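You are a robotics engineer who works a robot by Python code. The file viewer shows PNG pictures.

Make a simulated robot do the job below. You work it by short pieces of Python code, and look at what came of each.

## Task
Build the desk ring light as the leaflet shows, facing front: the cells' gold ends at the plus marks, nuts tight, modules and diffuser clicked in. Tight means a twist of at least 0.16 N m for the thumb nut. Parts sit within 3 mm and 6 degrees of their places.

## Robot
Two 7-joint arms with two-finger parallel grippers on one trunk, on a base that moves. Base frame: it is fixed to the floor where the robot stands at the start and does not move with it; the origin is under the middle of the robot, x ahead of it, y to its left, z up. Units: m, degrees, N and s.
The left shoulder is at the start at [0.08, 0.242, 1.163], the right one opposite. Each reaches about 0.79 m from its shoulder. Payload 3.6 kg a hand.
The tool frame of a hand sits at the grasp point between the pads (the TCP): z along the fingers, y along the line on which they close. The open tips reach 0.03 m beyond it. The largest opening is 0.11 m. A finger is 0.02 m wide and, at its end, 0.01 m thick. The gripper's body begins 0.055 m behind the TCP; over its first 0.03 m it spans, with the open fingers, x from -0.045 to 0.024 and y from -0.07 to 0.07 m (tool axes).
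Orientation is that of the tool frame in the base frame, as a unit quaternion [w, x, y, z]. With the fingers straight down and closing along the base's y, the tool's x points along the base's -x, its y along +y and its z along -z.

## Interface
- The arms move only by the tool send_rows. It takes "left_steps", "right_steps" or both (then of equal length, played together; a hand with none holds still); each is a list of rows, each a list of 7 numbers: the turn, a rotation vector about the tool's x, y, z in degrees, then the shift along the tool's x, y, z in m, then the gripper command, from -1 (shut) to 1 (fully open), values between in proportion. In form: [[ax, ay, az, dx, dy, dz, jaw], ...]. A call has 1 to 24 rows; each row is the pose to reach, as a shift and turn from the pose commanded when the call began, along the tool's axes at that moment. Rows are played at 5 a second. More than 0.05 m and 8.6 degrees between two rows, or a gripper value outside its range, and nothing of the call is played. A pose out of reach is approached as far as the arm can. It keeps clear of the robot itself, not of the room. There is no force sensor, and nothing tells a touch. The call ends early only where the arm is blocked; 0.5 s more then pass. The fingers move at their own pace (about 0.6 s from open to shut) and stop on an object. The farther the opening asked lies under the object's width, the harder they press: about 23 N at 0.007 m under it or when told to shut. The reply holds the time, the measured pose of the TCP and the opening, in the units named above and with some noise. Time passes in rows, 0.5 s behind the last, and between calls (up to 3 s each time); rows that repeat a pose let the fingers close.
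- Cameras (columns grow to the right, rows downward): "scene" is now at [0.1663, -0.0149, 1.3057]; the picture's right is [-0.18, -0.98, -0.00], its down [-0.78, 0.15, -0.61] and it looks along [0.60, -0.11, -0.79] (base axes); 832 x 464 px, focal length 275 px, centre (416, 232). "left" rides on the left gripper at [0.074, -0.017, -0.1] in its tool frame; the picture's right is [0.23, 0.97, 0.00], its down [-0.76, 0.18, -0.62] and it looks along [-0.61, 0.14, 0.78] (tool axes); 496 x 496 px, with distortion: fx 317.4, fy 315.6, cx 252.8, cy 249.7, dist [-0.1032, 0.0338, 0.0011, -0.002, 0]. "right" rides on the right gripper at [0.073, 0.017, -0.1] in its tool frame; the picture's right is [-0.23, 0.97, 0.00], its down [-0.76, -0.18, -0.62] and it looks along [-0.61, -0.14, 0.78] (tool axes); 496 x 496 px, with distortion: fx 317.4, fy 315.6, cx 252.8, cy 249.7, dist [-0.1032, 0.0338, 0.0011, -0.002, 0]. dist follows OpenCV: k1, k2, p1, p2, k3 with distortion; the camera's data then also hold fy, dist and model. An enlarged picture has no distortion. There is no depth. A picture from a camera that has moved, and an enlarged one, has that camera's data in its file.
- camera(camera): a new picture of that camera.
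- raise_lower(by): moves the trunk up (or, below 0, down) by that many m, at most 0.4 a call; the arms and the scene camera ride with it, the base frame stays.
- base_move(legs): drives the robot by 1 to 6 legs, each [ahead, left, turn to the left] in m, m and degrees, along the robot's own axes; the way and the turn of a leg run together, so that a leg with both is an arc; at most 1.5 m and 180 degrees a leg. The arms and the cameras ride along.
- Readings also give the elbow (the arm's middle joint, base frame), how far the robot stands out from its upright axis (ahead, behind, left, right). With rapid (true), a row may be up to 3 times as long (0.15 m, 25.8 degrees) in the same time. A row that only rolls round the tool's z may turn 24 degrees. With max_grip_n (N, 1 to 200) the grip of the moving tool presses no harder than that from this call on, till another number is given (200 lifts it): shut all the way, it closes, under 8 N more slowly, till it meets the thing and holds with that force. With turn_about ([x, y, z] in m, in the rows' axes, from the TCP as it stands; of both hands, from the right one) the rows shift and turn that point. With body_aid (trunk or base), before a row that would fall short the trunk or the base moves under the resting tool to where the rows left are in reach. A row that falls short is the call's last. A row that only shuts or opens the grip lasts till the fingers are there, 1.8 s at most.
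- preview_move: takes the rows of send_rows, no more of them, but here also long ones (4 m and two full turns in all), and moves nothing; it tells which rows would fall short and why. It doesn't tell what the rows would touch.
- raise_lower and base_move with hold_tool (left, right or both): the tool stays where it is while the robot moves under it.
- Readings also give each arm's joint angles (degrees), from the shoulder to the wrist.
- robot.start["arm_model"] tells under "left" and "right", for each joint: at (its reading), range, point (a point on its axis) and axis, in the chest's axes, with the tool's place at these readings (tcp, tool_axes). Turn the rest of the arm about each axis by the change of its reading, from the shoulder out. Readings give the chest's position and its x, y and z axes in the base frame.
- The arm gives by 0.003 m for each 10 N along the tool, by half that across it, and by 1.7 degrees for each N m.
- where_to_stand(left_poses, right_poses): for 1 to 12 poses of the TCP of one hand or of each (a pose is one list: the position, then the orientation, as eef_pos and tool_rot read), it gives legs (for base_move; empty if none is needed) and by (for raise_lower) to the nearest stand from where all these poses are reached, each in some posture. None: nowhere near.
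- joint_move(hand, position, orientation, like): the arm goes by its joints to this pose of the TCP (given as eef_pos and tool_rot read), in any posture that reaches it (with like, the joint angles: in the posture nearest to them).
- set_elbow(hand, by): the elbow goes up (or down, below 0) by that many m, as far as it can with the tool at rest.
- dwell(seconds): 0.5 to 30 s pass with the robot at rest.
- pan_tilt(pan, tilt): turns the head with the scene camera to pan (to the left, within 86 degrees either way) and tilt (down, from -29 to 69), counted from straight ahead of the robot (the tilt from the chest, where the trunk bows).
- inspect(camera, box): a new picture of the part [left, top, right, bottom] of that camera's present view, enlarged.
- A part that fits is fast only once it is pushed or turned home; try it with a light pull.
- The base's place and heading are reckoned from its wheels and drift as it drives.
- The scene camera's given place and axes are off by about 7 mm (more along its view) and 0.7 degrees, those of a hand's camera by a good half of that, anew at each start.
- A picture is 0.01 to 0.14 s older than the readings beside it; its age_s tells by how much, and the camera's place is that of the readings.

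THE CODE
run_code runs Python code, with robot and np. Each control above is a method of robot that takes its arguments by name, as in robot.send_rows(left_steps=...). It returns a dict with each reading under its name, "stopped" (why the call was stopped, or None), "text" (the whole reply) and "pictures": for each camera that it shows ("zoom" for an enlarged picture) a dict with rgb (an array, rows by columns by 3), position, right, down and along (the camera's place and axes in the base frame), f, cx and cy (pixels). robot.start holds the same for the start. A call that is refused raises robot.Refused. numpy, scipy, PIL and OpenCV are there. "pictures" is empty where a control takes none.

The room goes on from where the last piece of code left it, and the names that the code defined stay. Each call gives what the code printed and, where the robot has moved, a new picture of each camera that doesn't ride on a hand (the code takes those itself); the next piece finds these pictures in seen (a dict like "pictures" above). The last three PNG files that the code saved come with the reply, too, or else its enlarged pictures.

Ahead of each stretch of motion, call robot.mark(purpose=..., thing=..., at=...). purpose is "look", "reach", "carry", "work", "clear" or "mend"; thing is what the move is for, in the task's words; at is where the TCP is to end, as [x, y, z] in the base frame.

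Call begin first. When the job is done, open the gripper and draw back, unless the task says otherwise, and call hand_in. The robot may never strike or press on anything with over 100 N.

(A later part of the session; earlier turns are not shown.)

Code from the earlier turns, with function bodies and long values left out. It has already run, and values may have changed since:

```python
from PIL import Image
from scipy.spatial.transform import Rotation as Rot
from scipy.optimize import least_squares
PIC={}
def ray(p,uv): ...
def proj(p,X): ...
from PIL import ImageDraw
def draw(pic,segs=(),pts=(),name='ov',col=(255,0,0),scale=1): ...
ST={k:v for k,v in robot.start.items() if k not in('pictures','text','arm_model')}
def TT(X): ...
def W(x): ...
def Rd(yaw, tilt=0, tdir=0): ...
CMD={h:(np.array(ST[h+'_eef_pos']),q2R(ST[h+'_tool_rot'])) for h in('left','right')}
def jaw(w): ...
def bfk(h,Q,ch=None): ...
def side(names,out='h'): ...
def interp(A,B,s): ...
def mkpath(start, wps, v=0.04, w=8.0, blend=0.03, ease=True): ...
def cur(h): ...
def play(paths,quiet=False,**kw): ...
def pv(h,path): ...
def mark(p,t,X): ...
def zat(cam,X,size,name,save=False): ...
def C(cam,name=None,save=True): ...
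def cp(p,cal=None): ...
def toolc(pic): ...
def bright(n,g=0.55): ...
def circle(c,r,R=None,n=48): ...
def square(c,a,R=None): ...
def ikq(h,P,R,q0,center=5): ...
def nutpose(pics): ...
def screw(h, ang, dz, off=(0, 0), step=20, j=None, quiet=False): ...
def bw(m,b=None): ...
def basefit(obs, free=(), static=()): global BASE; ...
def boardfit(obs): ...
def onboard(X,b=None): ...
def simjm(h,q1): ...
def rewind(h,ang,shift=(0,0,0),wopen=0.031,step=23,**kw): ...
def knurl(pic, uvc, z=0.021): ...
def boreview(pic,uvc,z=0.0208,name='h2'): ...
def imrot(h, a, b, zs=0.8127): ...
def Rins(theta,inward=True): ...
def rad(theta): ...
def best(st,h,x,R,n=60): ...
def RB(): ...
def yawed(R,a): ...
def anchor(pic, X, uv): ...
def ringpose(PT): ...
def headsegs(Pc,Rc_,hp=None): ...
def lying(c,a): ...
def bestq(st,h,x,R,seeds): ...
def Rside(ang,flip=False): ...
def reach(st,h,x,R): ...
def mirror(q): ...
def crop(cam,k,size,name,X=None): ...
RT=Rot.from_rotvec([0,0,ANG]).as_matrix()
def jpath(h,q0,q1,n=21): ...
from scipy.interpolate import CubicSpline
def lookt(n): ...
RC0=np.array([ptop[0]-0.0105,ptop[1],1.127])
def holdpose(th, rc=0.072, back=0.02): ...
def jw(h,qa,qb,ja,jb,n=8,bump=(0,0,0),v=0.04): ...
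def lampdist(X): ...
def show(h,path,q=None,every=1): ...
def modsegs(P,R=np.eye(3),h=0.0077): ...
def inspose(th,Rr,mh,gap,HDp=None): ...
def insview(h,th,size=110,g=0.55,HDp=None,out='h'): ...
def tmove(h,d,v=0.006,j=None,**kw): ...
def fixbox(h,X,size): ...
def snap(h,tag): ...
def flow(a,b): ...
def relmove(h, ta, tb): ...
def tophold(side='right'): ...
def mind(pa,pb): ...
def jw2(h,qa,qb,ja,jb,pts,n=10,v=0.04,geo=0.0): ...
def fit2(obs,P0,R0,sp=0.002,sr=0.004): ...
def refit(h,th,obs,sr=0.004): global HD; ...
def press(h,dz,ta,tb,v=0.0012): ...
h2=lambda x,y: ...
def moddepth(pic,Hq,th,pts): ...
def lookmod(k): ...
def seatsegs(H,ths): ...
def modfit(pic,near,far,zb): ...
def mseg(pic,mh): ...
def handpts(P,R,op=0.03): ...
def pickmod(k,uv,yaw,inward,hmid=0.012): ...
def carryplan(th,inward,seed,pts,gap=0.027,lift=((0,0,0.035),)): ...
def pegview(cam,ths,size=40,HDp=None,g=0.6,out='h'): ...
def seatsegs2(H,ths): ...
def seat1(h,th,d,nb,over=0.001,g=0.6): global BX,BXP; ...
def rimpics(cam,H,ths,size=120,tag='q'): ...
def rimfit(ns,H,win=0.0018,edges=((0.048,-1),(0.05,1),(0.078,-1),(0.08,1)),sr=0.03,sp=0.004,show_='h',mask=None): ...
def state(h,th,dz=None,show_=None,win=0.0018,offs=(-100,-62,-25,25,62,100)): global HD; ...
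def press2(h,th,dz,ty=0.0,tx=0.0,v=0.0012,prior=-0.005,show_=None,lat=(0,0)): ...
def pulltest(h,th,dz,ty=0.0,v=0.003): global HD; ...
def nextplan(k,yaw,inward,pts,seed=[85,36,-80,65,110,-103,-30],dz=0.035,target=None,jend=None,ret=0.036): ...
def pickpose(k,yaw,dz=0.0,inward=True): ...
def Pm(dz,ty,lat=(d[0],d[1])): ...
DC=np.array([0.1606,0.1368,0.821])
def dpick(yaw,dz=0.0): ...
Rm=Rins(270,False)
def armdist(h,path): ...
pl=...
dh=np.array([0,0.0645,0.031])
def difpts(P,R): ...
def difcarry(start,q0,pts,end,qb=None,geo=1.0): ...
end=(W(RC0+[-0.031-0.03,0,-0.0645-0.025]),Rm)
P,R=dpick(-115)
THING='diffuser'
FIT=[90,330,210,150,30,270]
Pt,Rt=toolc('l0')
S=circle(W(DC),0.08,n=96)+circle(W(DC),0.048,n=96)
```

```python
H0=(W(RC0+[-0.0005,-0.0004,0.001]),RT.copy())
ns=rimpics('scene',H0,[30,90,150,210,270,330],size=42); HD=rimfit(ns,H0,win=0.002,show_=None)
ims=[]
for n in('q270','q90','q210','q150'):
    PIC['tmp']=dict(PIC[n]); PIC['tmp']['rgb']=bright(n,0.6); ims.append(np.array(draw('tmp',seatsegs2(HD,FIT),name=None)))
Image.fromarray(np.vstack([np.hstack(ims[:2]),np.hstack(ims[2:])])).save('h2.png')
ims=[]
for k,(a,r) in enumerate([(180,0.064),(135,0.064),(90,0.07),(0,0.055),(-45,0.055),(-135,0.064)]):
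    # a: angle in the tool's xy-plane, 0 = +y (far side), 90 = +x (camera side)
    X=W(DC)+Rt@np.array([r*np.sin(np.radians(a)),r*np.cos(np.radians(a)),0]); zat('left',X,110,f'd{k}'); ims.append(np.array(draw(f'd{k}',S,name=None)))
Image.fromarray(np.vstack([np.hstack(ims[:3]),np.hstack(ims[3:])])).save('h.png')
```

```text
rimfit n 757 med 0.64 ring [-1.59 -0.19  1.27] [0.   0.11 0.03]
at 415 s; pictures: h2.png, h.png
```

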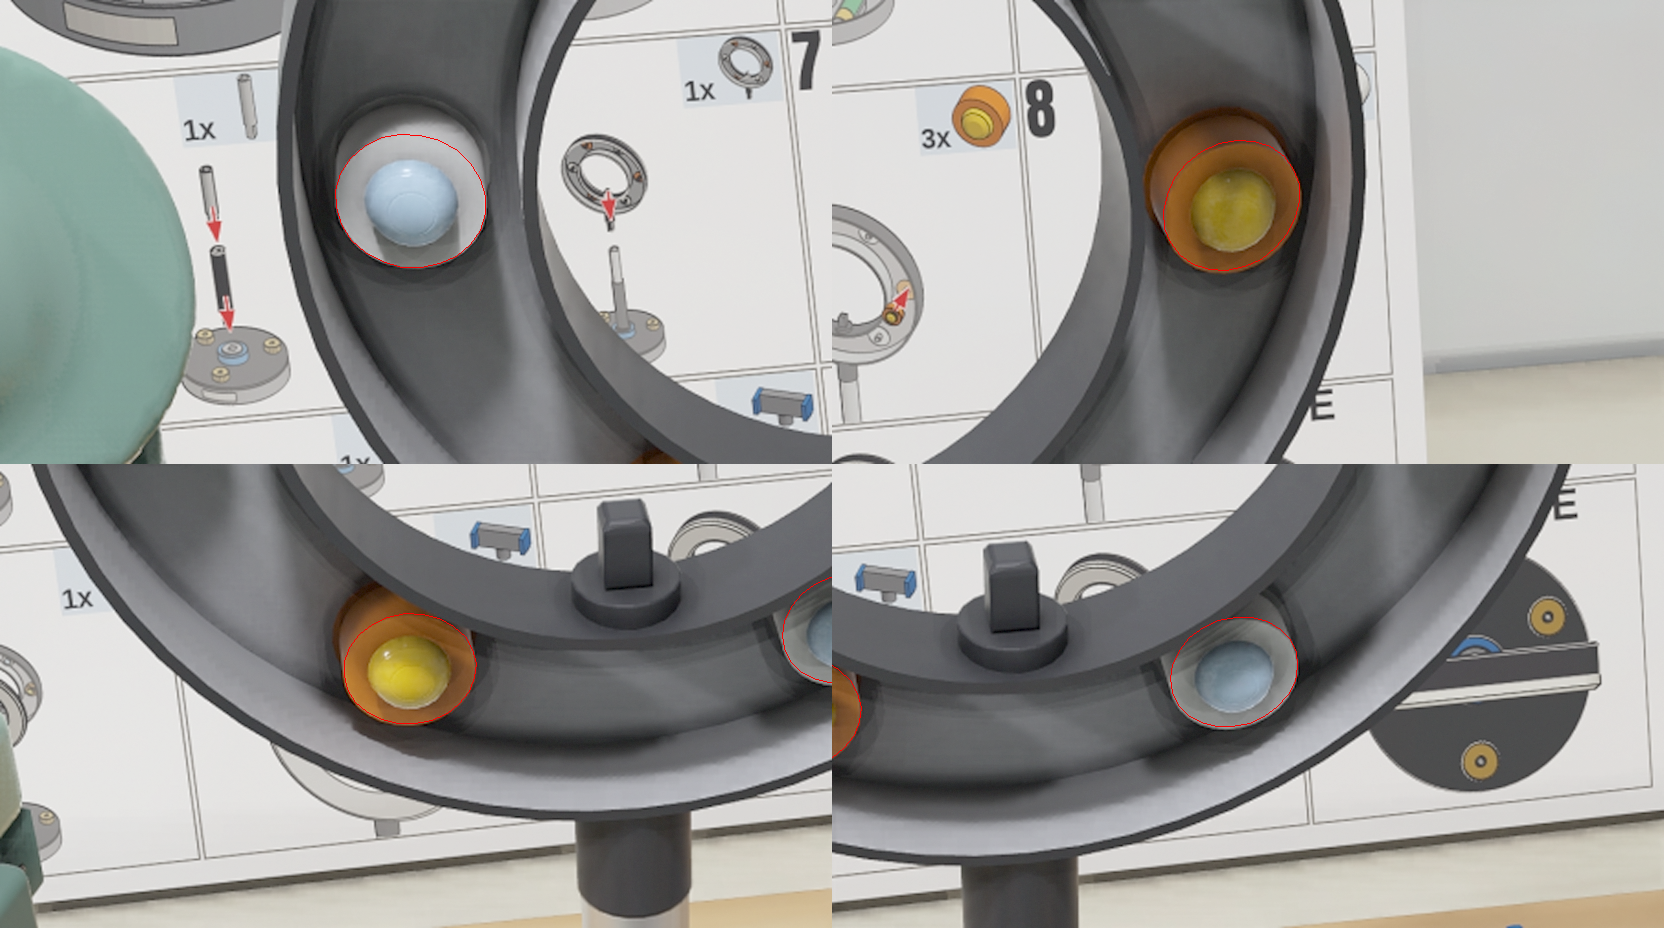

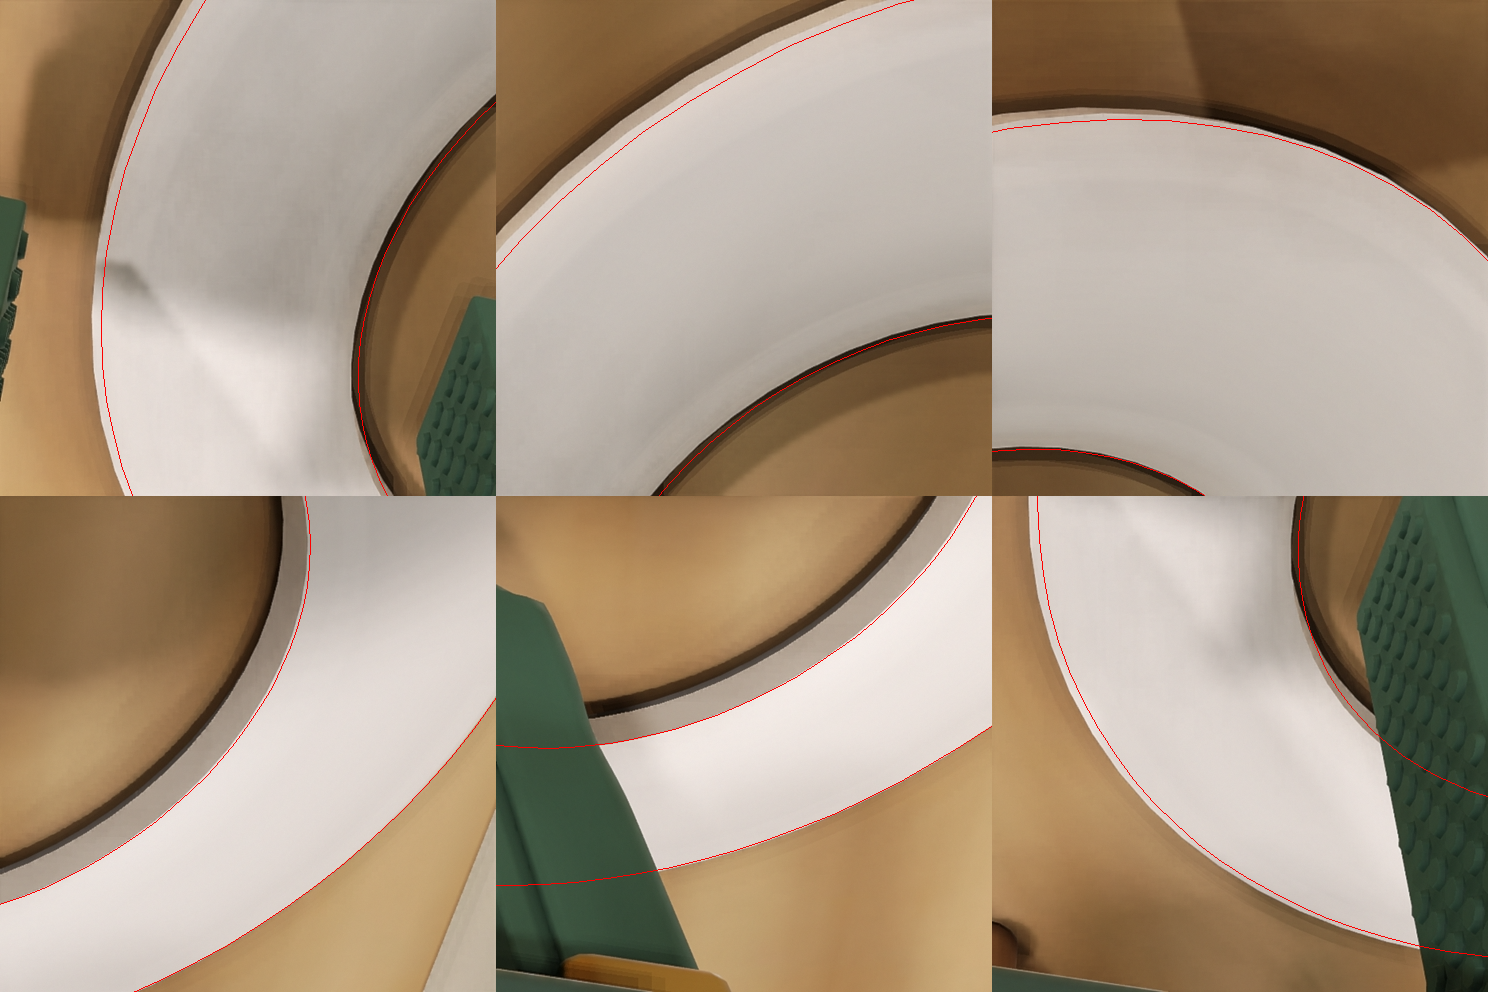

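```python
from scipy.ndimage import gaussian_filter, map_coordinates
def edgepts(ns,P,R,edges,w,thr=0.02,step=2.0):
    # R[:,2] = axis toward the back; edges: (r,z,sign)
    O_=[]
    for n in ns:
        im=PIC[n]['rgb'].astype(float); g=gaussian_filter(np.log(im[...,2]+12),1.0); gr=gaussian_filter(((im[...,1]-im[...,0])/(im[...,1]+8)),1.0); p=cp(n); Hh,Ww=g.shape
        for ei,(r,z,sg) in enumerate(edges):
            t=np.linspace(-w,w,41)
            for a in np.radians(np.arange(0,360,step)):
                e=np.array([np.cos(a),np.sin(a),0]); X=P+R@(e*r+[0,0,z])
                if (X-p['position'])@p['along']<0.02: continue
                u0=proj(p,X)[0]
                if not(12<u0[0]<Ww-12 and 12<u0[1]<Hh-12): continue
                u1=proj(p,X+R@e*0.001)[0]; U=u0+np.outer(t/0.001,u1-u0)
                if (U<1).any() or (U[:,0]>Ww-2).any() or (U[:,1]>Hh-2).any(): continue
                if map_coordinates(gr,U.T[::-1],order=1).max()>0.12: continue
                f=map_coordinates(g,U.T[::-1],order=1); df=sg*np.gradient(f)/np.linalg.norm(U[1]-U[0]); 
                pk=[i for i in range(1,40) if df[i]>thr and df[i]>=df[i-1] and df[i]>=df[i+1]]
                if not pk: continue
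                i=pk[0] if sg<0 else pk[-1]   # the first edge, coming from the white face
                O_.append((n,ei,U[i],np.degrees(a)))
    return O_
def diffit(ns,P0,R0,wins=(0.002,0.0008,0.0004),sr=0.02,show_='h',edges=((0.04793,0,1),(0.07989,0,-1)),extra=()):
    x=np.zeros(5)
    def pose(x): return P0+x[:3],R0@Rot.from_rotvec([x[3],x[4],0]).as_matrix()
    for w in wins:
        O_=edgepts(ns,*pose(x),edges,w); o=np.array([cp(k[0])['position'] for k in O_]); D=np.array([ray(cp(k[0]),k[2])[1] for k in O_]); r=np.array([edges[k[1]][0] for k in O_]); z=np.array([edges[k[1]][1] for k in O_])
        def res(x):
            P,R=pose(x); t=((P-o)@R[:,2]+z)/(D@R[:,2]); l=(o+D*t[:,None]-P)@R; return np.r_[(np.hypot(l[:,0],l[:,1])-r)/0.0001,x[:3]/0.005,x[3:]/sr]
        s=least_squares(res,x,x_scale=0.001,loss='cauchy',f_scale=1.5); x=s.x
    P,R=pose(x); Pt,Rt=toolc(ns[0]); print('diffit n',len(O_),'med',np.median(np.abs(s.fun[:-5])).round(2),'table',TT(P).round(4),'in tool',((P-Pt)@Rt*1000).round(2),'axis in tool',np.degrees(R[:,2]@Rt[:,:2]).round(2))
    if show_:
        ims=[]
        for n in ns:
            S=[c for r_,z_,*_ in list(edges)+list(extra) for c in circle(P+R[:,2]*z_,r_,R,180)]; im=draw(n,S,name=None); dr=ImageDraw.Draw(im)
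            for k in O_:
                if k[0]==n: dr.ellipse([k[2][0]-1,k[2][1]-1,k[2][0]+1,k[2][1]+1],fill=(0,255,0))
            ims.append(np.array(im))
        while len(ims)%3: ims.append(ims[0]*0)
        Image.fromarray(np.vstack([np.hstack(ims[i:i+3]) for i in range(0,len(ims),3)])).save(show_+'.png')
    return P,R
dn=[f'd{k}' for k in range(6)]
DF=diffit(dn,W(DC),Rd(-115),extra=[(0.048,0.005),(0.0505,0.008)])
```

```text
diffit n 311 med 0.44 table [0.1596 0.1377 0.822 ] in tool [ 0.18 64.45 47.32] axis in tool [-0.1  0. ]
at 415 s; pictures: h.png
```

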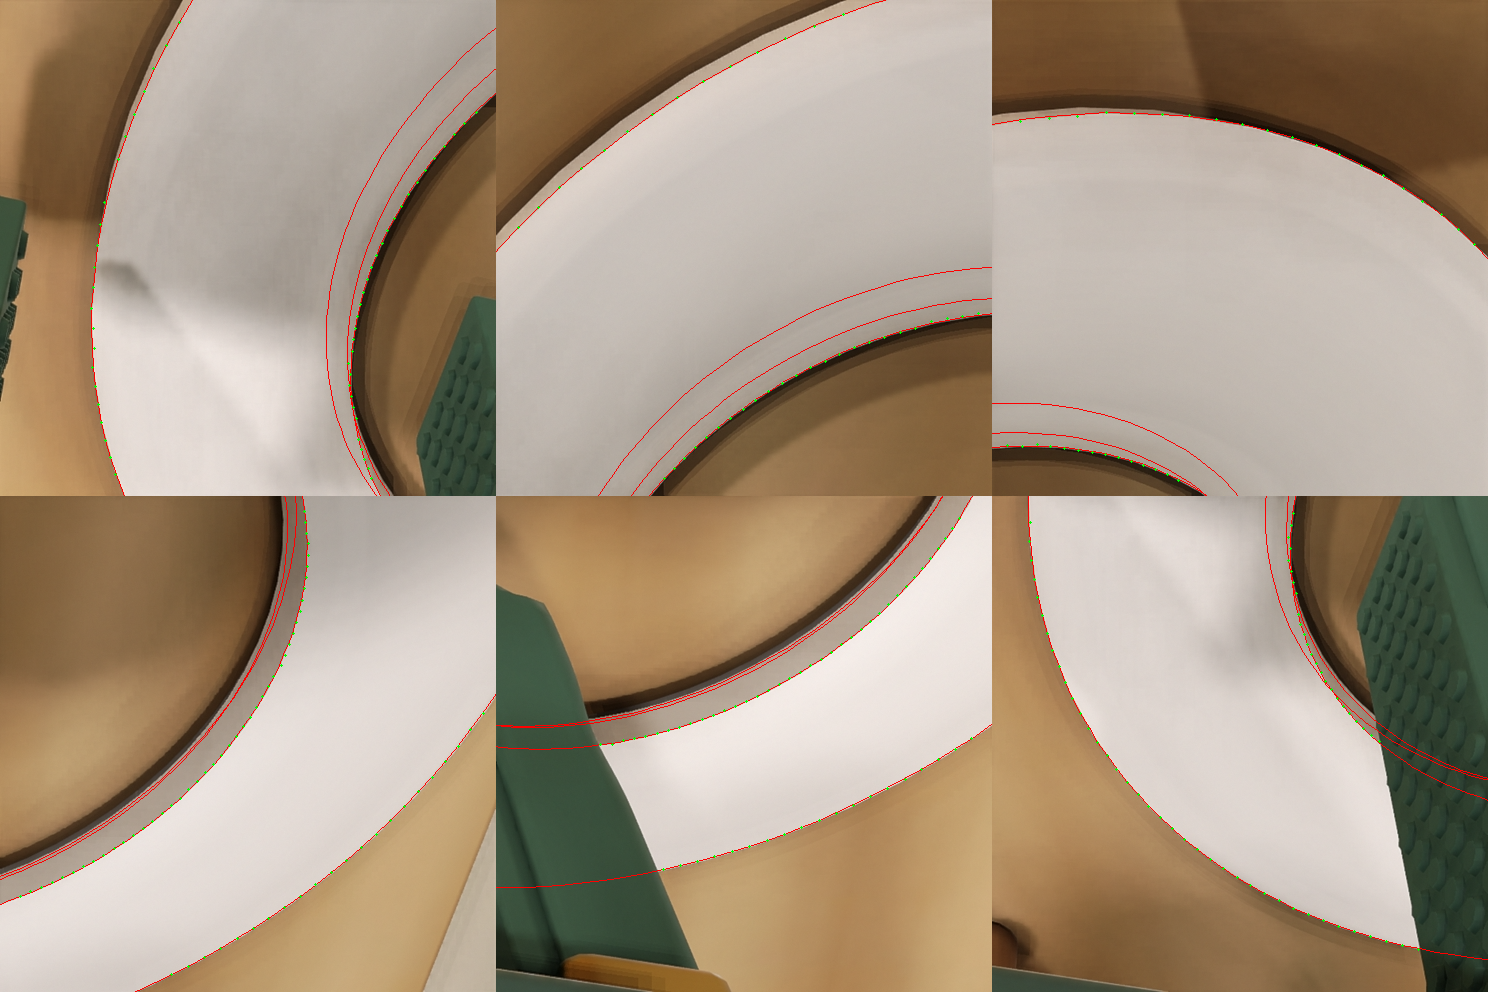

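```python
P,R=DF
ims=[]
for k,a in enumerate((-40,-10)):
    X=P+R@np.array([0.048*np.sin(np.radians(a)),0.048*np.cos(np.radians(a)),0.005]); zat('left',X,36,f'e{k}')
    PIC['tmp']=dict(PIC[f'e{k}']); PIC['tmp']['rgb']=bright(f'e{k}',0.6)
    im=draw('tmp',[],name=None,scale=2); dr=ImageDraw.Draw(im)
    for (r,z,col,da) in[(0.04793,0,'red',0),(0.04793,0.005,'red',0),(0.04793,0.006,'lime',0),(0.04793,0.007,'blue',0),(0.0503,0.009,'yellow',5),(0.0503,0.010,'cyan',5),(0.0503,0.011,'magenta',5)]:
        aa=np.radians(np.linspace(a-2+da,a+2+da,5)); S_=P+np.c_[r*np.sin(aa),r*np.cos(aa),z+0*aa]@R.T; dr.line([tuple(u) for u in (proj(cp('tmp'),S_)+0.5)*2-0.5],fill=col)
    ims.append(im)
side(ims)
```

```text
at 415 s; pictures: h.png
```

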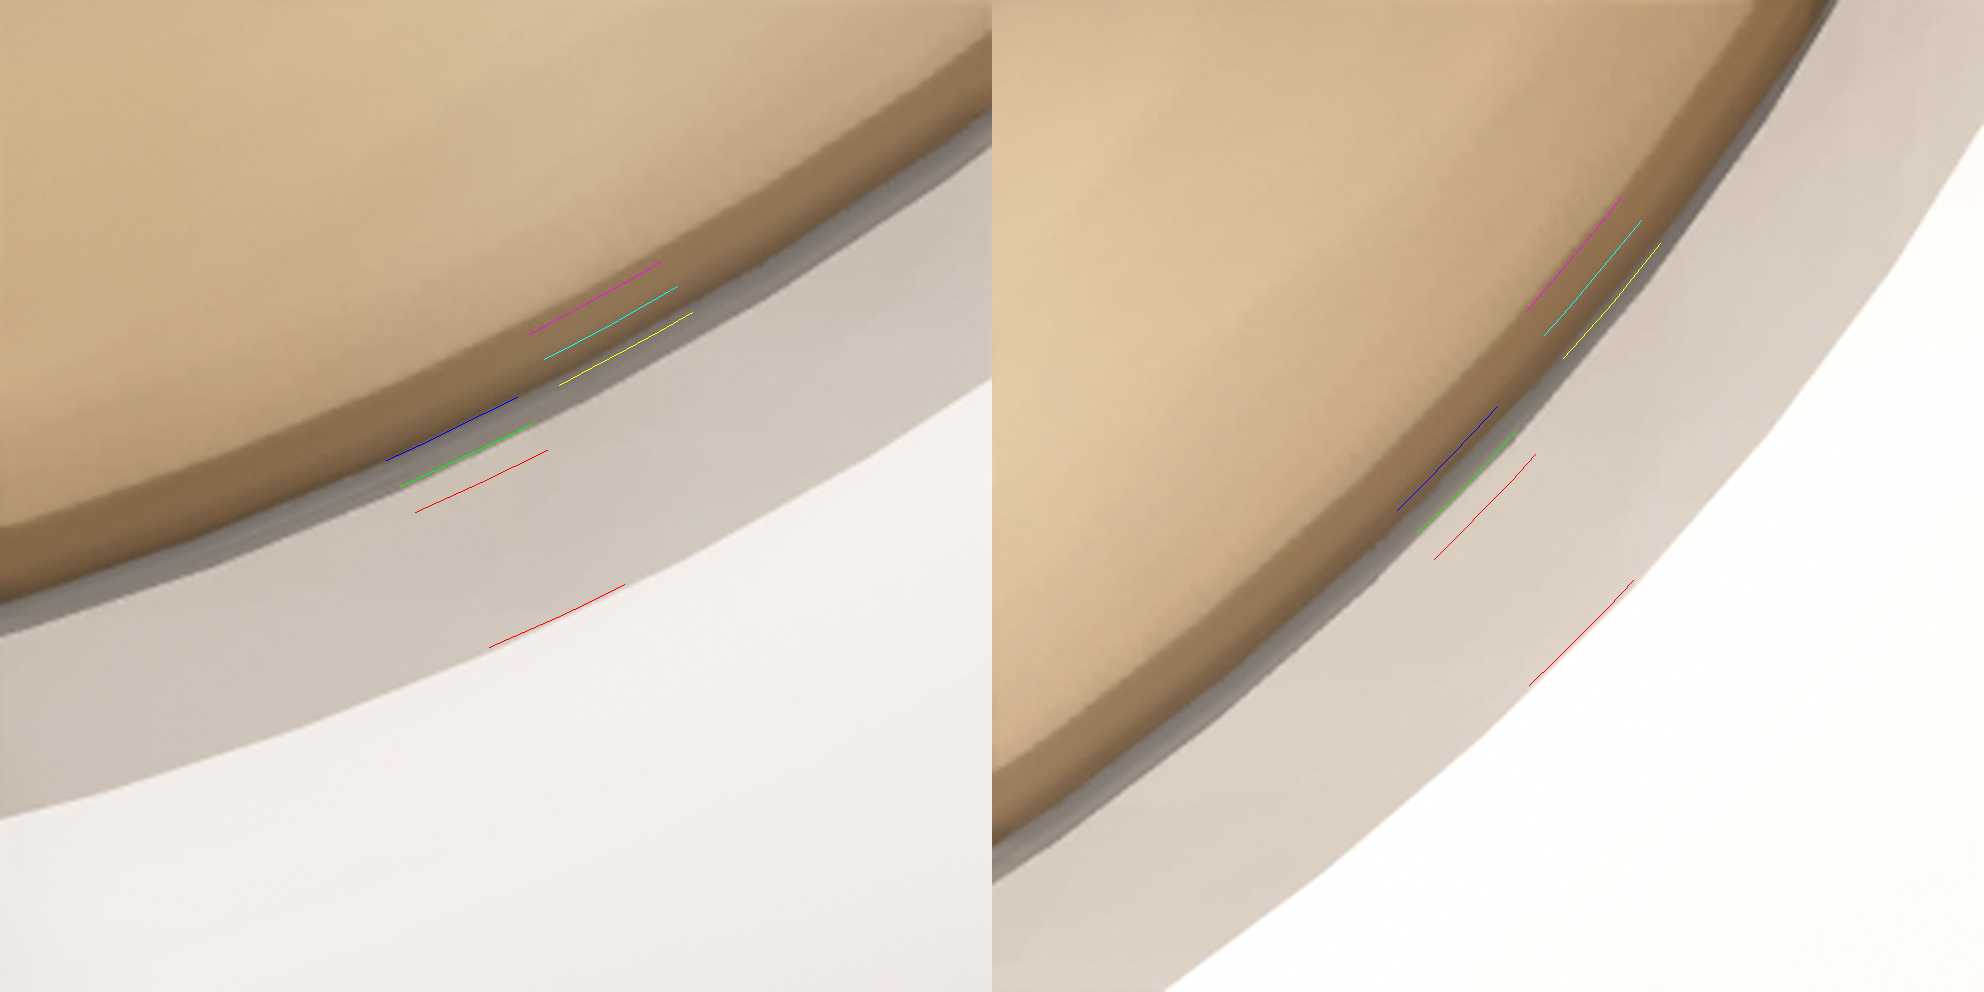

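```python
Pt,Rt=toolc('d0'); l=(DF[0]-Pt)@Rt
tmove('left',l-[0,0.0635,0.0248],v=0.008)
def difpics(cam,DFp,specs,size=110,tag='d'):
    ns=[]
    for k,(a,r) in enumerate(specs):
        X=DFp[0]+DFp[1]@np.array([r*np.sin(np.radians(a)),r*np.cos(np.radians(a)),0]); zat(cam,X,size,f'{tag}{k}'); ns.append(f'{tag}{k}')
    return ns
SP=[(180,0.064),(135,0.064),(90,0.064),(0,0.05),(-45,0.055),(-135,0.064)]
dn=difpics('left',DF,SP); DF=diffit(dn,*DF,show_='h')
```

```text
left t 416.5 tcp [0.1027 0.1654 0.8468] err mm [-0.4  1.5  0.3] deg [ 0.07 -0.09  0.04] open 0.0459 q [  93   16 -106   48  122  -86  -48] chest [0.0927, -0.075, 1.1668]
diffit n 256 med 0.44 table [0.1599 0.1375 0.822 ] in tool [-1.14 62.87 24.58] axis in tool [-0.01  0.01]
at 417 s; pictures: scene, h.png
```

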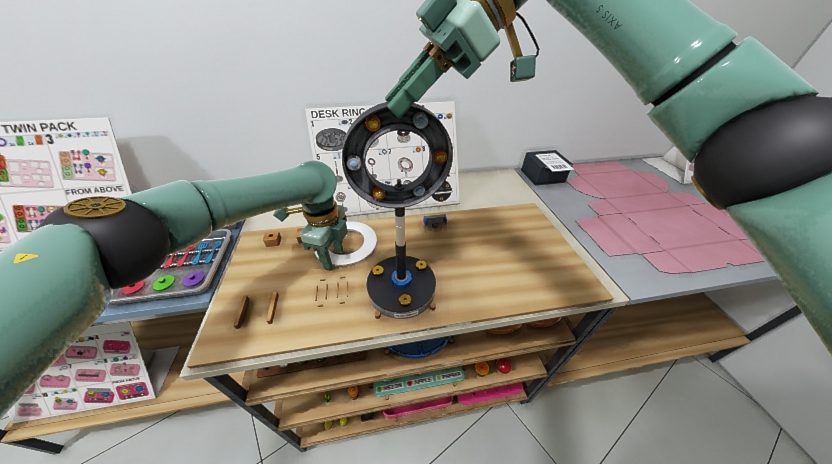

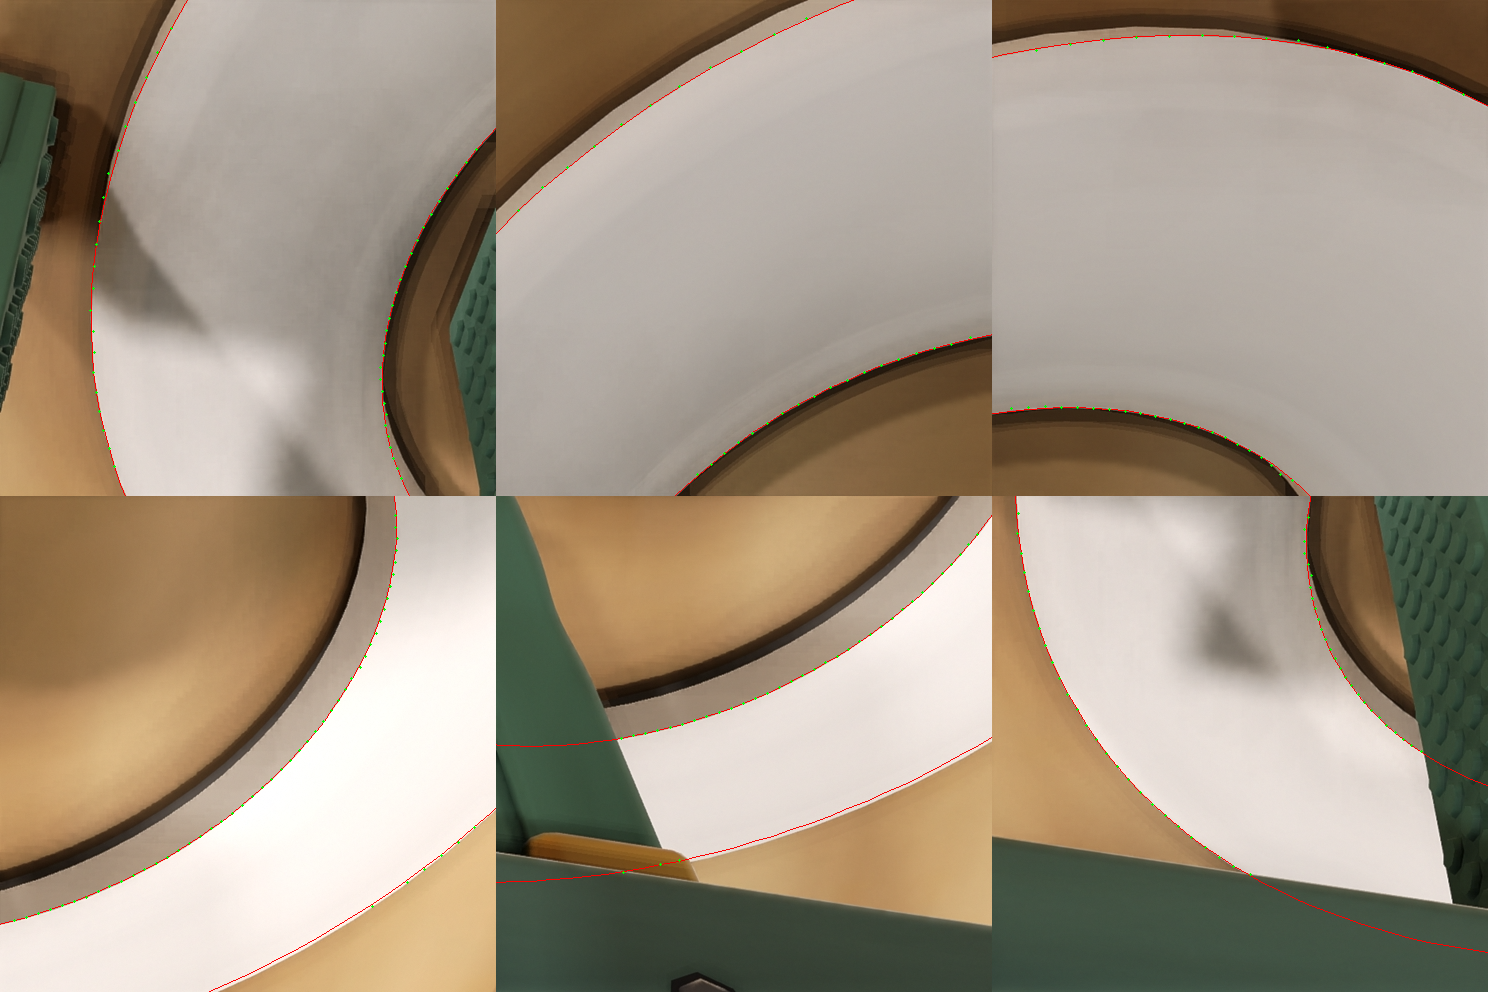

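```python
P,R,_=cur('left')
play({'left':[(P+R@[-0.0006,-0.0003,0],R,-1.0)]*2})
dn=difpics('left',DF,SP); DF=diffit(dn,*DF,show_='h')
```

```text
left t 417.3 tcp [0.1022 0.1638 0.8464] err mm [-0.4  0.4 -0.1] deg [ 0.16 -0.01  0.04] open 0.032 q [  93   16 -106   48  122  -86  -48] chest [0.0927, -0.075, 1.1668]
diffit n 222 med 0.45 table [0.1591 0.1367 0.8221] in tool [-0.75 63.29 24.62] axis in tool [0.02 0.05]
at 417 s; pictures: scene, h.png
```

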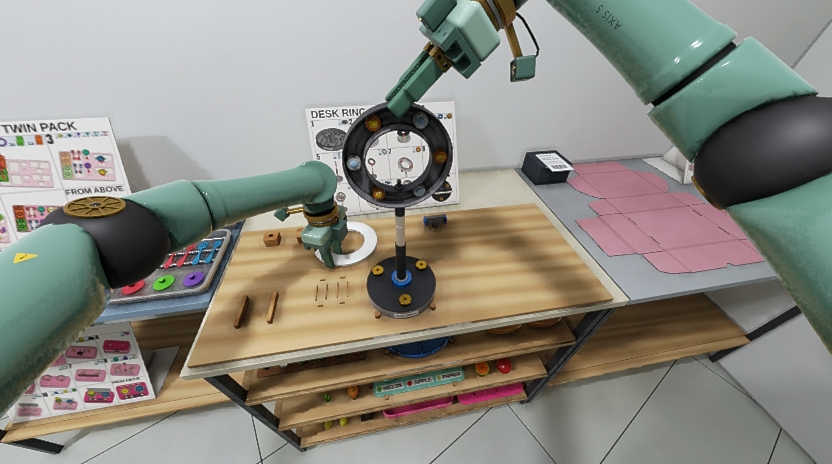

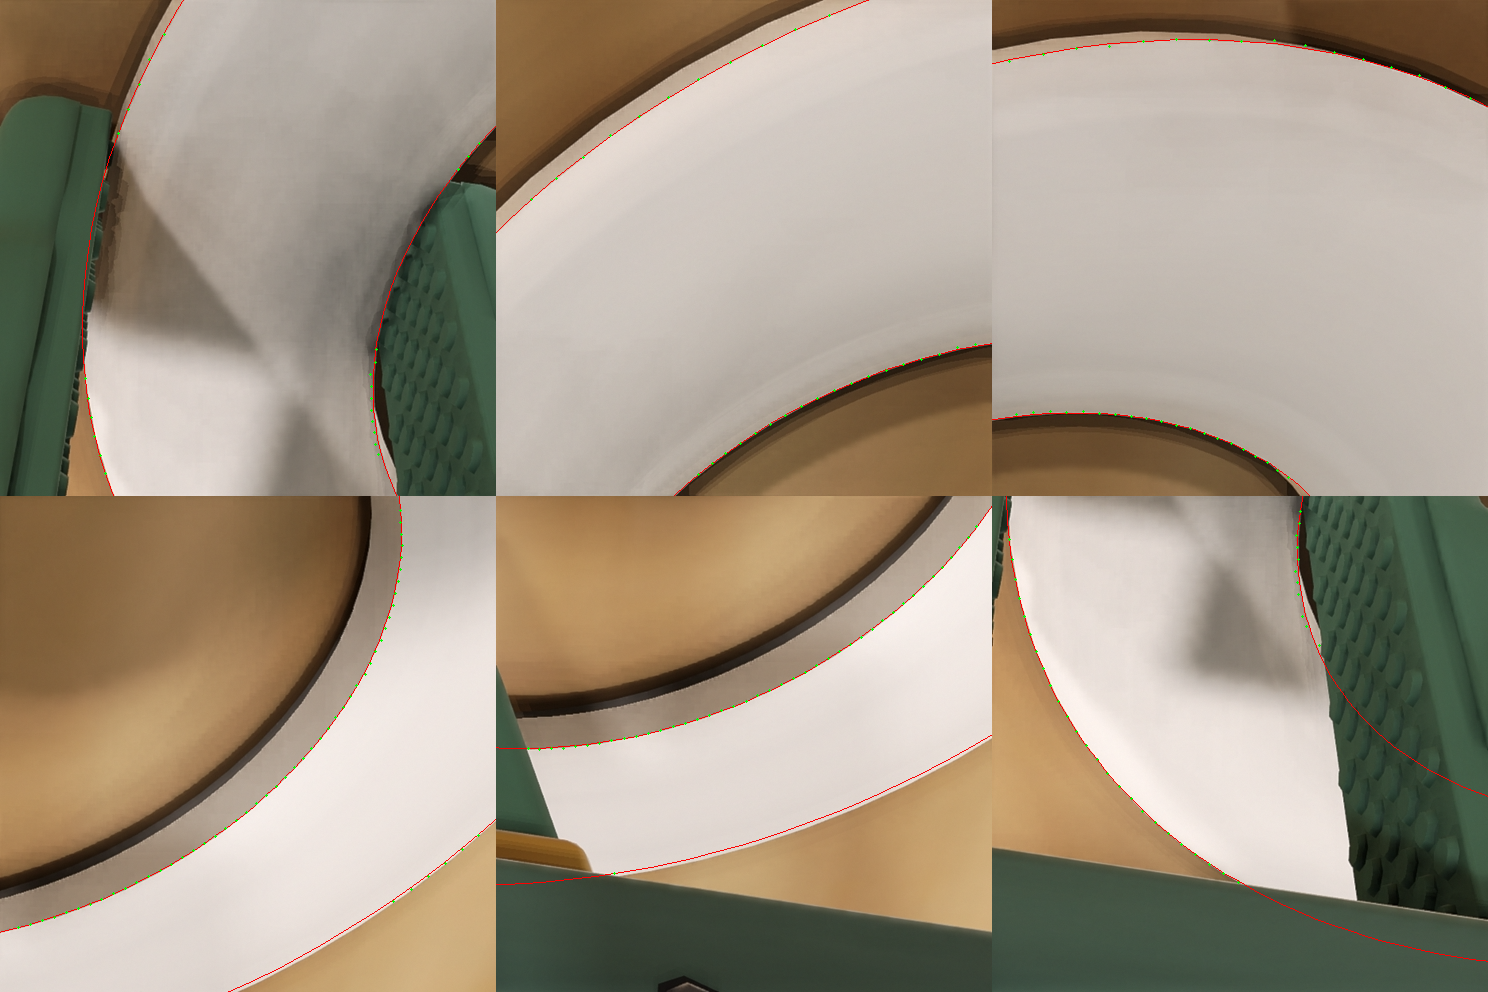

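```python
Pt,Rt=toolc('d0'); dh=(DF[0]-Pt)@Rt+[0,0,0.006]; print(dh)
HD=(W(RC0+[-0.0005,-0.0004,0.001]),RT.copy())
def difpts(P,R): return P+(dh+np.array([[r*np.cos(a),r*np.sin(a),z] for a in np.arange(36)*np.pi/18 for r,z in((0.048,-0.006),(0.08,-0.006),(0.064,-0.008),(0.05,0.003),(0.079,0.003))]))@R.T
Pst=HD[0]+RT@[-0.022,0,-0.024]-Rm@dh
def dcarry(pts,qb,geo=0.0,pre=(-0.035,0.02,-0.003)):
    P,R,_=cur('left'); L=[(P+[0,0,0.02],R,-1.0,0.012)]
    qa,_=ikq('left',L[0][0],R,ST['left_joint angles'],0); qb,ok=ikq('left',Pst+RT@np.array(pre),Rm,qb,0); print(qa.round(),qb.round(),ok)
    p=mkpath(cur('left'),L+jw2('left',qa,qb,-1,-1,[np.array(x) for x in pts],geo=geo)+[(Pst,Rm,-1.0,0.014)],v=0.038,w=8,blend=0.02,ease=False)
    show('left',p,every=2)
    print('hand-lamp',[round(1000*lampdist(handpts(P,R,0.032))) for P,R,j in p]); print('arm',armdist('left',p))
    print('dif-lamp',[round(1000*lampdist(difpts(P,R))) for P,R,j in p]); print('dif low',[float(round(difpts(P,R)[:,2].min(),3)) for P,R,j in p][:8])
    Hr=handpts(CMD['right'][0],CMD['right'][1],0.02); print('dif-right',[round(1000*np.linalg.norm(difpts(P,R)[:,None]-Hr[None],axis=2).min()) for P,R,j in p]); print(len(p),pv('left',p))
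    return p
pl=dcarry([(0.04,0.25,0.91),(-0.06,0.235,0.96),(-0.125,0.135,1.01)],[120,-6,-126,114,87,-147,106],geo=0.5)
```

```text
[-0.0007  0.0633  0.0306]
[  95.   17. -106.   51.  124.  -88.  -46.] [ 125.  -17. -132.  122.  113. -161.  137.] True
0 [0.103 0.163 0.858] z [ 0.  0. -1.] op 0.0 lamp 80 low 0.828 [  94   17 -106   50  123  -87  -47] 
2 [0.077 0.21  0.886] z [ 0.1   0.06 -0.99] op 0.0 lamp 71 low 0.855 [ 102   30 -112   75  115  -84  -32] 
4 [0.026 0.253 0.917] z [ 0.31  0.17 -0.94] op 0.0 lamp 79 low 0.884 [ 113   41 -120  104   98  -84   -5] 
6 [-0.033  0.248  0.946] z [ 0.53  0.23 -0.82] op 0.0 lamp 101 low 0.914 [ 120   41 -127  126   86  -96   29] 
8 [-0.085  0.211  0.975] z [ 0.72  0.24 -0.65] op 0.0 lamp 91 low 0.945 [ 125   26 -131  138   89 -114   67] 
10 [-0.118  0.156  1.001] z [ 0.87  0.21 -0.45] op 0.0 lamp 111 low 0.954 [ 130    2 -132  140  101 -126  100] 
12 [-0.124  0.098  1.022] z [ 0.96  0.13 -0.23] op 0.0 lamp 89 low 0.96 [ 135  -16 -133  133  107 -131  117] 
14 [-0.107  0.041  1.036] z [ 1.    0.02 -0.03] op 0.0 lamp 59 low 0.967 [ 132  -22 -135  124  106 -142  127] 
16 [-0.082  0.021  1.04 ] z [1. 0. 0.] op 0.0 lamp 35 low 0.97 [ 131  -22 -137  118   98 -136  120] 
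17 [-0.07   0.014  1.041] z [1. 0. 0.] op 0.0 lamp 23 low 0.971 [ 131  -22 -137  115   94 -132  115] 
hand-lamp [80, 74, 71, 73, 79, 87, 101, 91, 91, 95, 111, 96, 79, 67, 59, 47, 35, 23]
arm [70, 70, 69, 71, 76, 86, 106, 133, 162, 175, 175, 176, 180, 182, 170, 164, 160, 156]
dif-lamp [52, 57, 72, 89, 99, 102, 103, 106, 83, 44, 13, 23, 38, 48, 52, 43, 31, 19]
dif low [0.825, 0.837, 0.848, 0.86, 0.874, 0.888, 0.903, 0.919]
dif-right [377, 367, 362, 356, 341, 317, 285, 248, 209, 171, 132, 99, 75, 57, 48, 37, 27, 15]
18 left hand would fall short: row 12, 13, 14, 15, 16 (row 12: the arm would meet the robot's body; short by 0.004 m and 1.0 degrees; another posture of the arm reaches the last pose; with body_aid the robot looks for a place from which the rows are in reach)
at 417 s; pictures: scene
```

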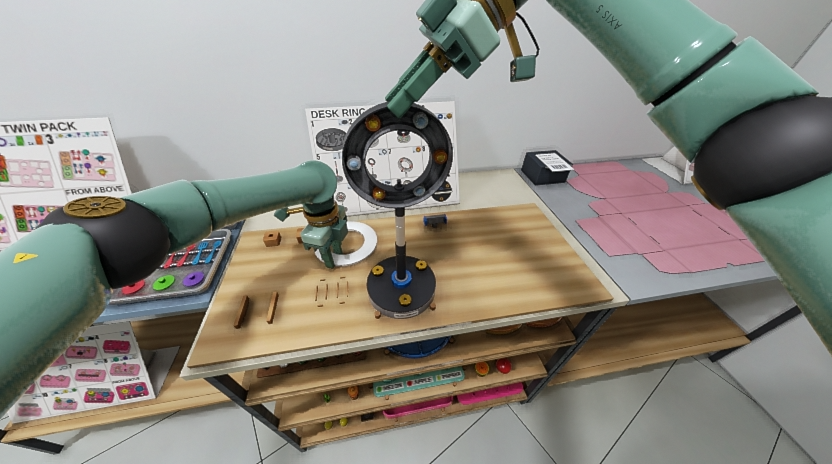

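```python
def dpath(keys):
    # keys: (pos, progress of the tilt 0..1, extra yaw deg)
    P,R,_=cur('left'); L=[(P+[0,0,0.02],R,-1.0,0.012)]
    K=np.array([list(TT(L[0][0]))+[0,0]]+[list(k[0])+[k[1],k[2]] for k in keys]+[list(TT(Pst))+[1,0]]); c=CubicSpline(np.linspace(0,1,len(K)),K,bc_type='natural')
    for s in np.linspace(0,1,17)[1:]:
        k=c(s); Rg=interp((P,R,0),(P,Rm,0),np.clip(k[3],0,1))[1]; L.append((W(k[:3]),Rot.from_rotvec([0,0,np.radians(k[4])]).as_matrix()@Rg,-1.0,0.035 if s<0.9 else 0.02))
    return mkpath(cur('left'),L,v=0.038,w=7.5,blend=0.01,ease=False)
def drep(p,full=False):
    if full: show('left',p,every=2)
    print('hand-lamp',[round(1000*lampdist(handpts(P,R,0.032))) for P,R,j in p]); print('arm',armdist('left',p))
    print('dif-lamp',[round(1000*lampdist(difpts(P,R))) for P,R,j in p]); print('dif low',[float(round(difpts(P,R)[:,2].min(),3)) for P,R,j in p][:8])
    print(len(p),pv('left',p))
pl=dpath([((0.055,0.235,0.915),0.25,8),((-0.025,0.245,0.97),0.62,12),((-0.075,0.185,1.01),0.88,12),((-0.082,0.095,1.03),0.98,6)]); drep(pl,True)
```

```text
0 [0.103 0.163 0.858] z [ 0. -0. -1.] op 0.0 lamp 81 low 0.828 [  94   17 -106   50  123  -87  -47] 
2 [0.086 0.197 0.886] z [ 0.14 -0.02 -0.99] op 0.0 lamp 75 low 0.855 [ 101   31 -110   75  112  -78  -32] 
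4 [0.059 0.232 0.912] z [ 0.36 -0.02 -0.93] op 0.0 lamp 90 low 0.88 [ 108   43 -115   98   92  -72  -10] 
6 [0.027 0.247 0.935] z [ 0.56  0.01 -0.83] op 0.0 lamp 112 low 0.904 [ 112   49 -119  116   73  -77   15] 
8 [-0.006  0.249  0.957] z [ 0.74  0.06 -0.67] op 0.0 lamp 112 low 0.929 [ 111   51 -121  130   60  -93   39] 
10 [-0.038  0.238  0.979] z [ 0.87  0.11 -0.48] op 0.0 lamp 107 low 0.94 [ 108   46 -122  139   59 -121   66] 
12 [-0.068  0.202  1.003] z [ 0.95  0.16 -0.25] op 0.0 lamp 100 low 0.947 [ 111   27 -130  140   92 -164  118] 
14 [-0.082  0.14   1.022] z [ 0.99  0.14 -0.09] op 0.0 lamp 83 low 0.956 [ 124   -3 -139  134  114 -164  144] 
16 [-0.08   0.074  1.033] z [ 1.    0.07 -0.02] op 0.0 lamp 37 low 0.964 [ 123   -9 -134  125  112 -164  138] 
18 [-0.074  0.032  1.038] z [ 1.    0.02 -0.  ] op 0.0 lamp 26 low 0.969 [ 118   -8 -129  118  105 -164  128] 
19 [-0.07   0.014  1.041] z [ 1. -0. -0.] op 0.0 lamp 23 low 0.971 [ 115   -7 -126  115  100 -164  121] 
hand-lamp [81, 75, 75, 82, 90, 99, 112, 117, 112, 110, 107, 102, 100, 101, 73, 48, 32, 29, 26, 23]
arm [70, 71, 72, 79, 89, 98, 110, 125, 141, 157, 172, 185, 187, 163, 151, 144, 138, 132, 126, 119]
dif-lamp [52, 57, 70, 85, 97, 107, 116, 125, 133, 118, 97, 73, 46, 15, 13, 21, 22, 22, 21, 19]
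dif low [0.824, 0.838, 0.85, 0.863, 0.875, 0.886, 0.898, 0.91]
20 every row is in reach
at 417 s; pictures: scene
```

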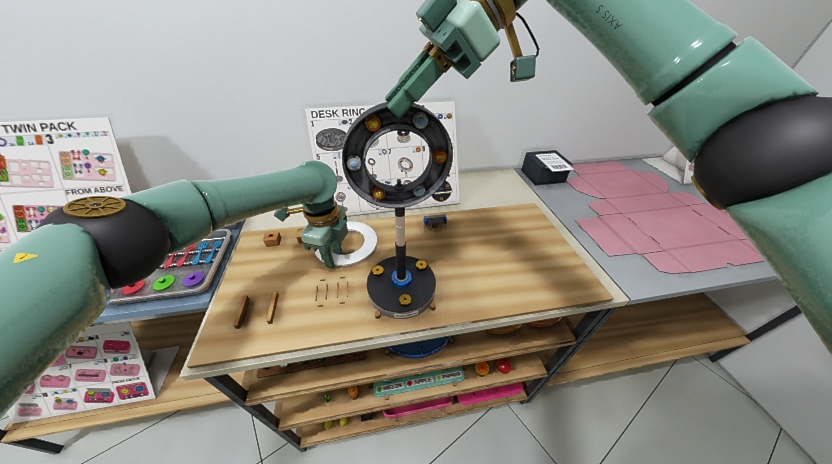

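```python
for keys in ([((0.055,0.235,0.91),0.25,8),((-0.03,0.25,0.955),0.60,12),((-0.085,0.195,0.99),0.86,12),((-0.092,0.10,1.02),0.97,5)],
             [((0.055,0.235,0.905),0.22,8),((-0.035,0.245,0.94),0.55,14),((-0.095,0.19,0.975),0.80,14),((-0.097,0.10,1.015),0.95,6)]):
    pl=dpath(keys); drep(pl,True)
```

```text
0 [0.103 0.163 0.858] z [ 0. -0. -1.] op 0.0 lamp 81 low 0.828 [  94   17 -106   50  123  -87  -47] 
2 [0.086 0.198 0.885] z [ 0.15 -0.02 -0.99] op 0.0 lamp 75 low 0.853 [ 101   31 -110   75  111  -77  -32] 
4 [0.057 0.233 0.908] z [ 0.37 -0.02 -0.93] op 0.0 lamp 92 low 0.876 [ 108   43 -116   99   91  -71   -9] 
6 [0.022 0.249 0.929] z [ 0.58  0.02 -0.82] op 0.0 lamp 118 low 0.898 [ 111   50 -119  118   70  -78   17] 
8 [-0.016  0.252  0.948] z [ 0.75  0.06 -0.66] op 0.0 lamp 120 low 0.92 [ 110   51 -122  132   58  -96   43] 
10 [-0.052  0.239  0.967] z [ 0.88  0.12 -0.46] op 0.0 lamp 118 low 0.926 [ 104   45 -123  140   59 -127   71] 
12 [-0.083  0.198  0.989] z [ 0.96  0.16 -0.23] op 0.0 lamp 115 low 0.931 [ 117   14 -140  140  101 -164  135] 
14 [-0.094  0.135  1.01 ] z [ 0.99  0.12 -0.09] op 0.0 lamp 90 low 0.944 [ 123   -7 -141  134  116 -164  148] 
16 [-0.087  0.07   1.028] z [ 1.    0.05 -0.02] op 0.0 lamp 44 low 0.959 [ 122  -10 -135  125  112 -164  139] 
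18 [-0.076  0.032  1.037] z [ 1.    0.01 -0.01] op 0.0 lamp 29 low 0.967 [ 118   -9 -129  119  105 -164  128] 
19 [-0.07   0.014  1.041] z [ 1. -0. -0.] op 0.0 lamp 23 low 0.971 [ 115   -7 -126  115  100 -164  122] 
hand-lamp [81, 75, 75, 83, 92, 102, 118, 122, 120, 120, 118, 116, 115, 109, 81, 56, 39, 33, 28, 23]
arm [70, 71, 72, 79, 91, 101, 116, 134, 153, 171, 188, 202, 180, 156, 148, 144, 138, 133, 127, 119]
dif-lamp [52, 57, 71, 84, 97, 106, 114, 121, 128, 121, 100, 78, 48, 22, 26, 31, 31, 27, 23, 19]
dif low [0.825, 0.838, 0.849, 0.86, 0.871, 0.881, 0.892, 0.903]
20 every row is in reach
0 [0.103 0.163 0.858] z [ 0. -0. -1.] op 0.0 lamp 80 low 0.828 [  94   17 -106   50  123  -87  -47] 
2 [0.083 0.204 0.886] z [ 0.15 -0.02 -0.99] op 0.0 lamp 78 low 0.855 [ 101   32 -111   77  111  -77  -31] 
4 [0.049 0.237 0.908] z [ 0.37 -0.01 -0.93] op 0.0 lamp 96 low 0.875 [ 108   44 -116  101   89  -72   -7] 
6 [0.009 0.249 0.924] z [ 0.58  0.03 -0.81] op 0.0 lamp 122 low 0.893 [ 111   50 -120  120   69  -80   22] 
8 [-0.034  0.244  0.94 ] z [ 0.75  0.09 -0.65] op 0.0 lamp 119 low 0.912 [ 109   48 -123  134   60 -103   52] 
10 [-0.075  0.22   0.959] z [ 0.88  0.16 -0.44] op 0.0 lamp 117 low 0.918 [ 102   36 -123  140   74 -144   91] 
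12 [-0.1    0.165  0.987] z [ 0.96  0.16 -0.23] op 0.0 lamp 118 low 0.929 [ 118    3 -139  138  113 -164  143] 
14 [-0.097  0.101  1.014] z [ 0.99  0.09 -0.08] op 0.0 lamp 71 low 0.948 [ 123   -9 -137  130  117 -164  144] 
16 [-0.083  0.05   1.031] z [ 1.    0.03 -0.02] op 0.0 lamp 37 low 0.962 [ 120  -10 -132  122  110 -164  134] 
18 [-0.07   0.014  1.041] z [ 1. -0. -0.] op 0.0 lamp 23 low 0.971 [ 115   -7 -126  115  100 -164  122] 
hand-lamp [80, 76, 78, 88, 96, 106, 122, 121, 119, 120, 117, 116, 118, 89, 62, 42, 35, 29, 23]
arm [70, 72, 76, 84, 94, 105, 120, 138, 159, 179, 198, 185, 157, 147, 143, 138, 133, 127, 119]
dif-lamp [52, 58, 73, 87, 97, 104, 109, 113, 117, 114, 88, 56, 27, 26, 32, 32, 28, 24, 19]
dif low [0.825, 0.838, 0.85, 0.861, 0.87, 0.879, 0.887, 0.896]
19 every row is in reach
at 417 s; pictures: scene
```

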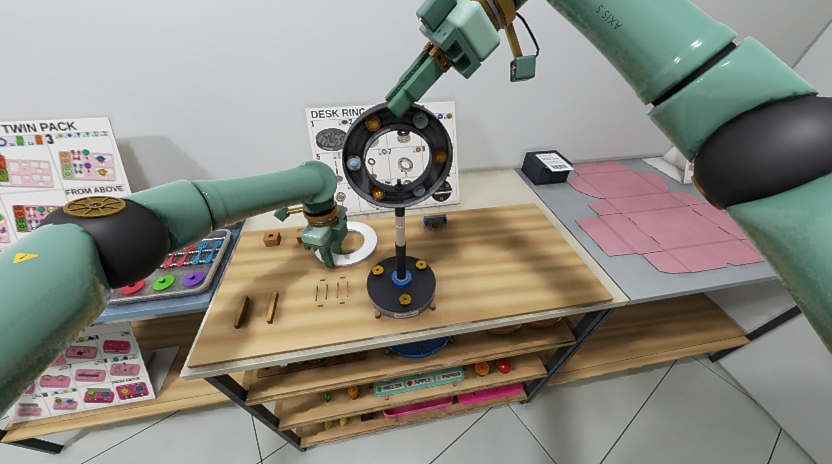

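```python
q=np.array(ST['left_joint angles']); o=[]
for P,R,j in pl:
    q,ok=ikq('left',P,R,q,center=0); p_,r_,ax,pt=bfk('left',q[None]); e,w=pt[0,3],pt[0,5]; A=e+np.linspace(0,1,15)[:,None]*(w-e)
    o.append(int(1000*np.linalg.norm(A[:,None]-difpts(P,R)[None],axis=2).min()))
print(o); assert min(o)>85
mark('carry','diffuser',Pst)
p1=pl[:8]; p2=mkpath(pl[7],[x+(0.028 if i<8 else 0.016,) for i,x in enumerate(pl[8:])],w=6,blend=0.01,ease=True)
play({'left':p1})
def difstate(show_=None,SP=SP):
    global DF,dh,DRh
    Pt,Rt=toolc(C('left','f0',False)); D0=(Pt+Rt@(dh-[0,0,0.006]),Rt@DRh)
    ns=difpics('left',D0,SP); DF=diffit(ns,*D0,show_=show_); Pt,Rt=toolc(ns[0]); DRh=Rt.T@DF[1]; dh=(DF[0]+DF[1][:,2]*0.006-Pt)@Rt
DRh=np.eye(3); difstate('h'); print(len(p2),pv('left',p2))
```

```text
[212, 212, 212, 212, 212, 212, 212, 212, 212, 210, 179, 150, 143, 141, 142, 144, 146, 149, 153]
left t 419.4 tcp [-0.014   0.2485  0.9321] err mm [-1.5  0.2  0.4] deg [ 0.18 -0.04  0.03] open 0.032 q [ 109   50 -121  128   63  -91   37] chest [0.0927, -0.0727, 1.1672]
diffit n 229 med 0.48 table [0.0505 0.2455 0.9568] in tool [-0.32 63.35 24.91] axis in tool [0.   0.02]
15 every row is in reach
at 419 s; pictures: scene, h.png
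```

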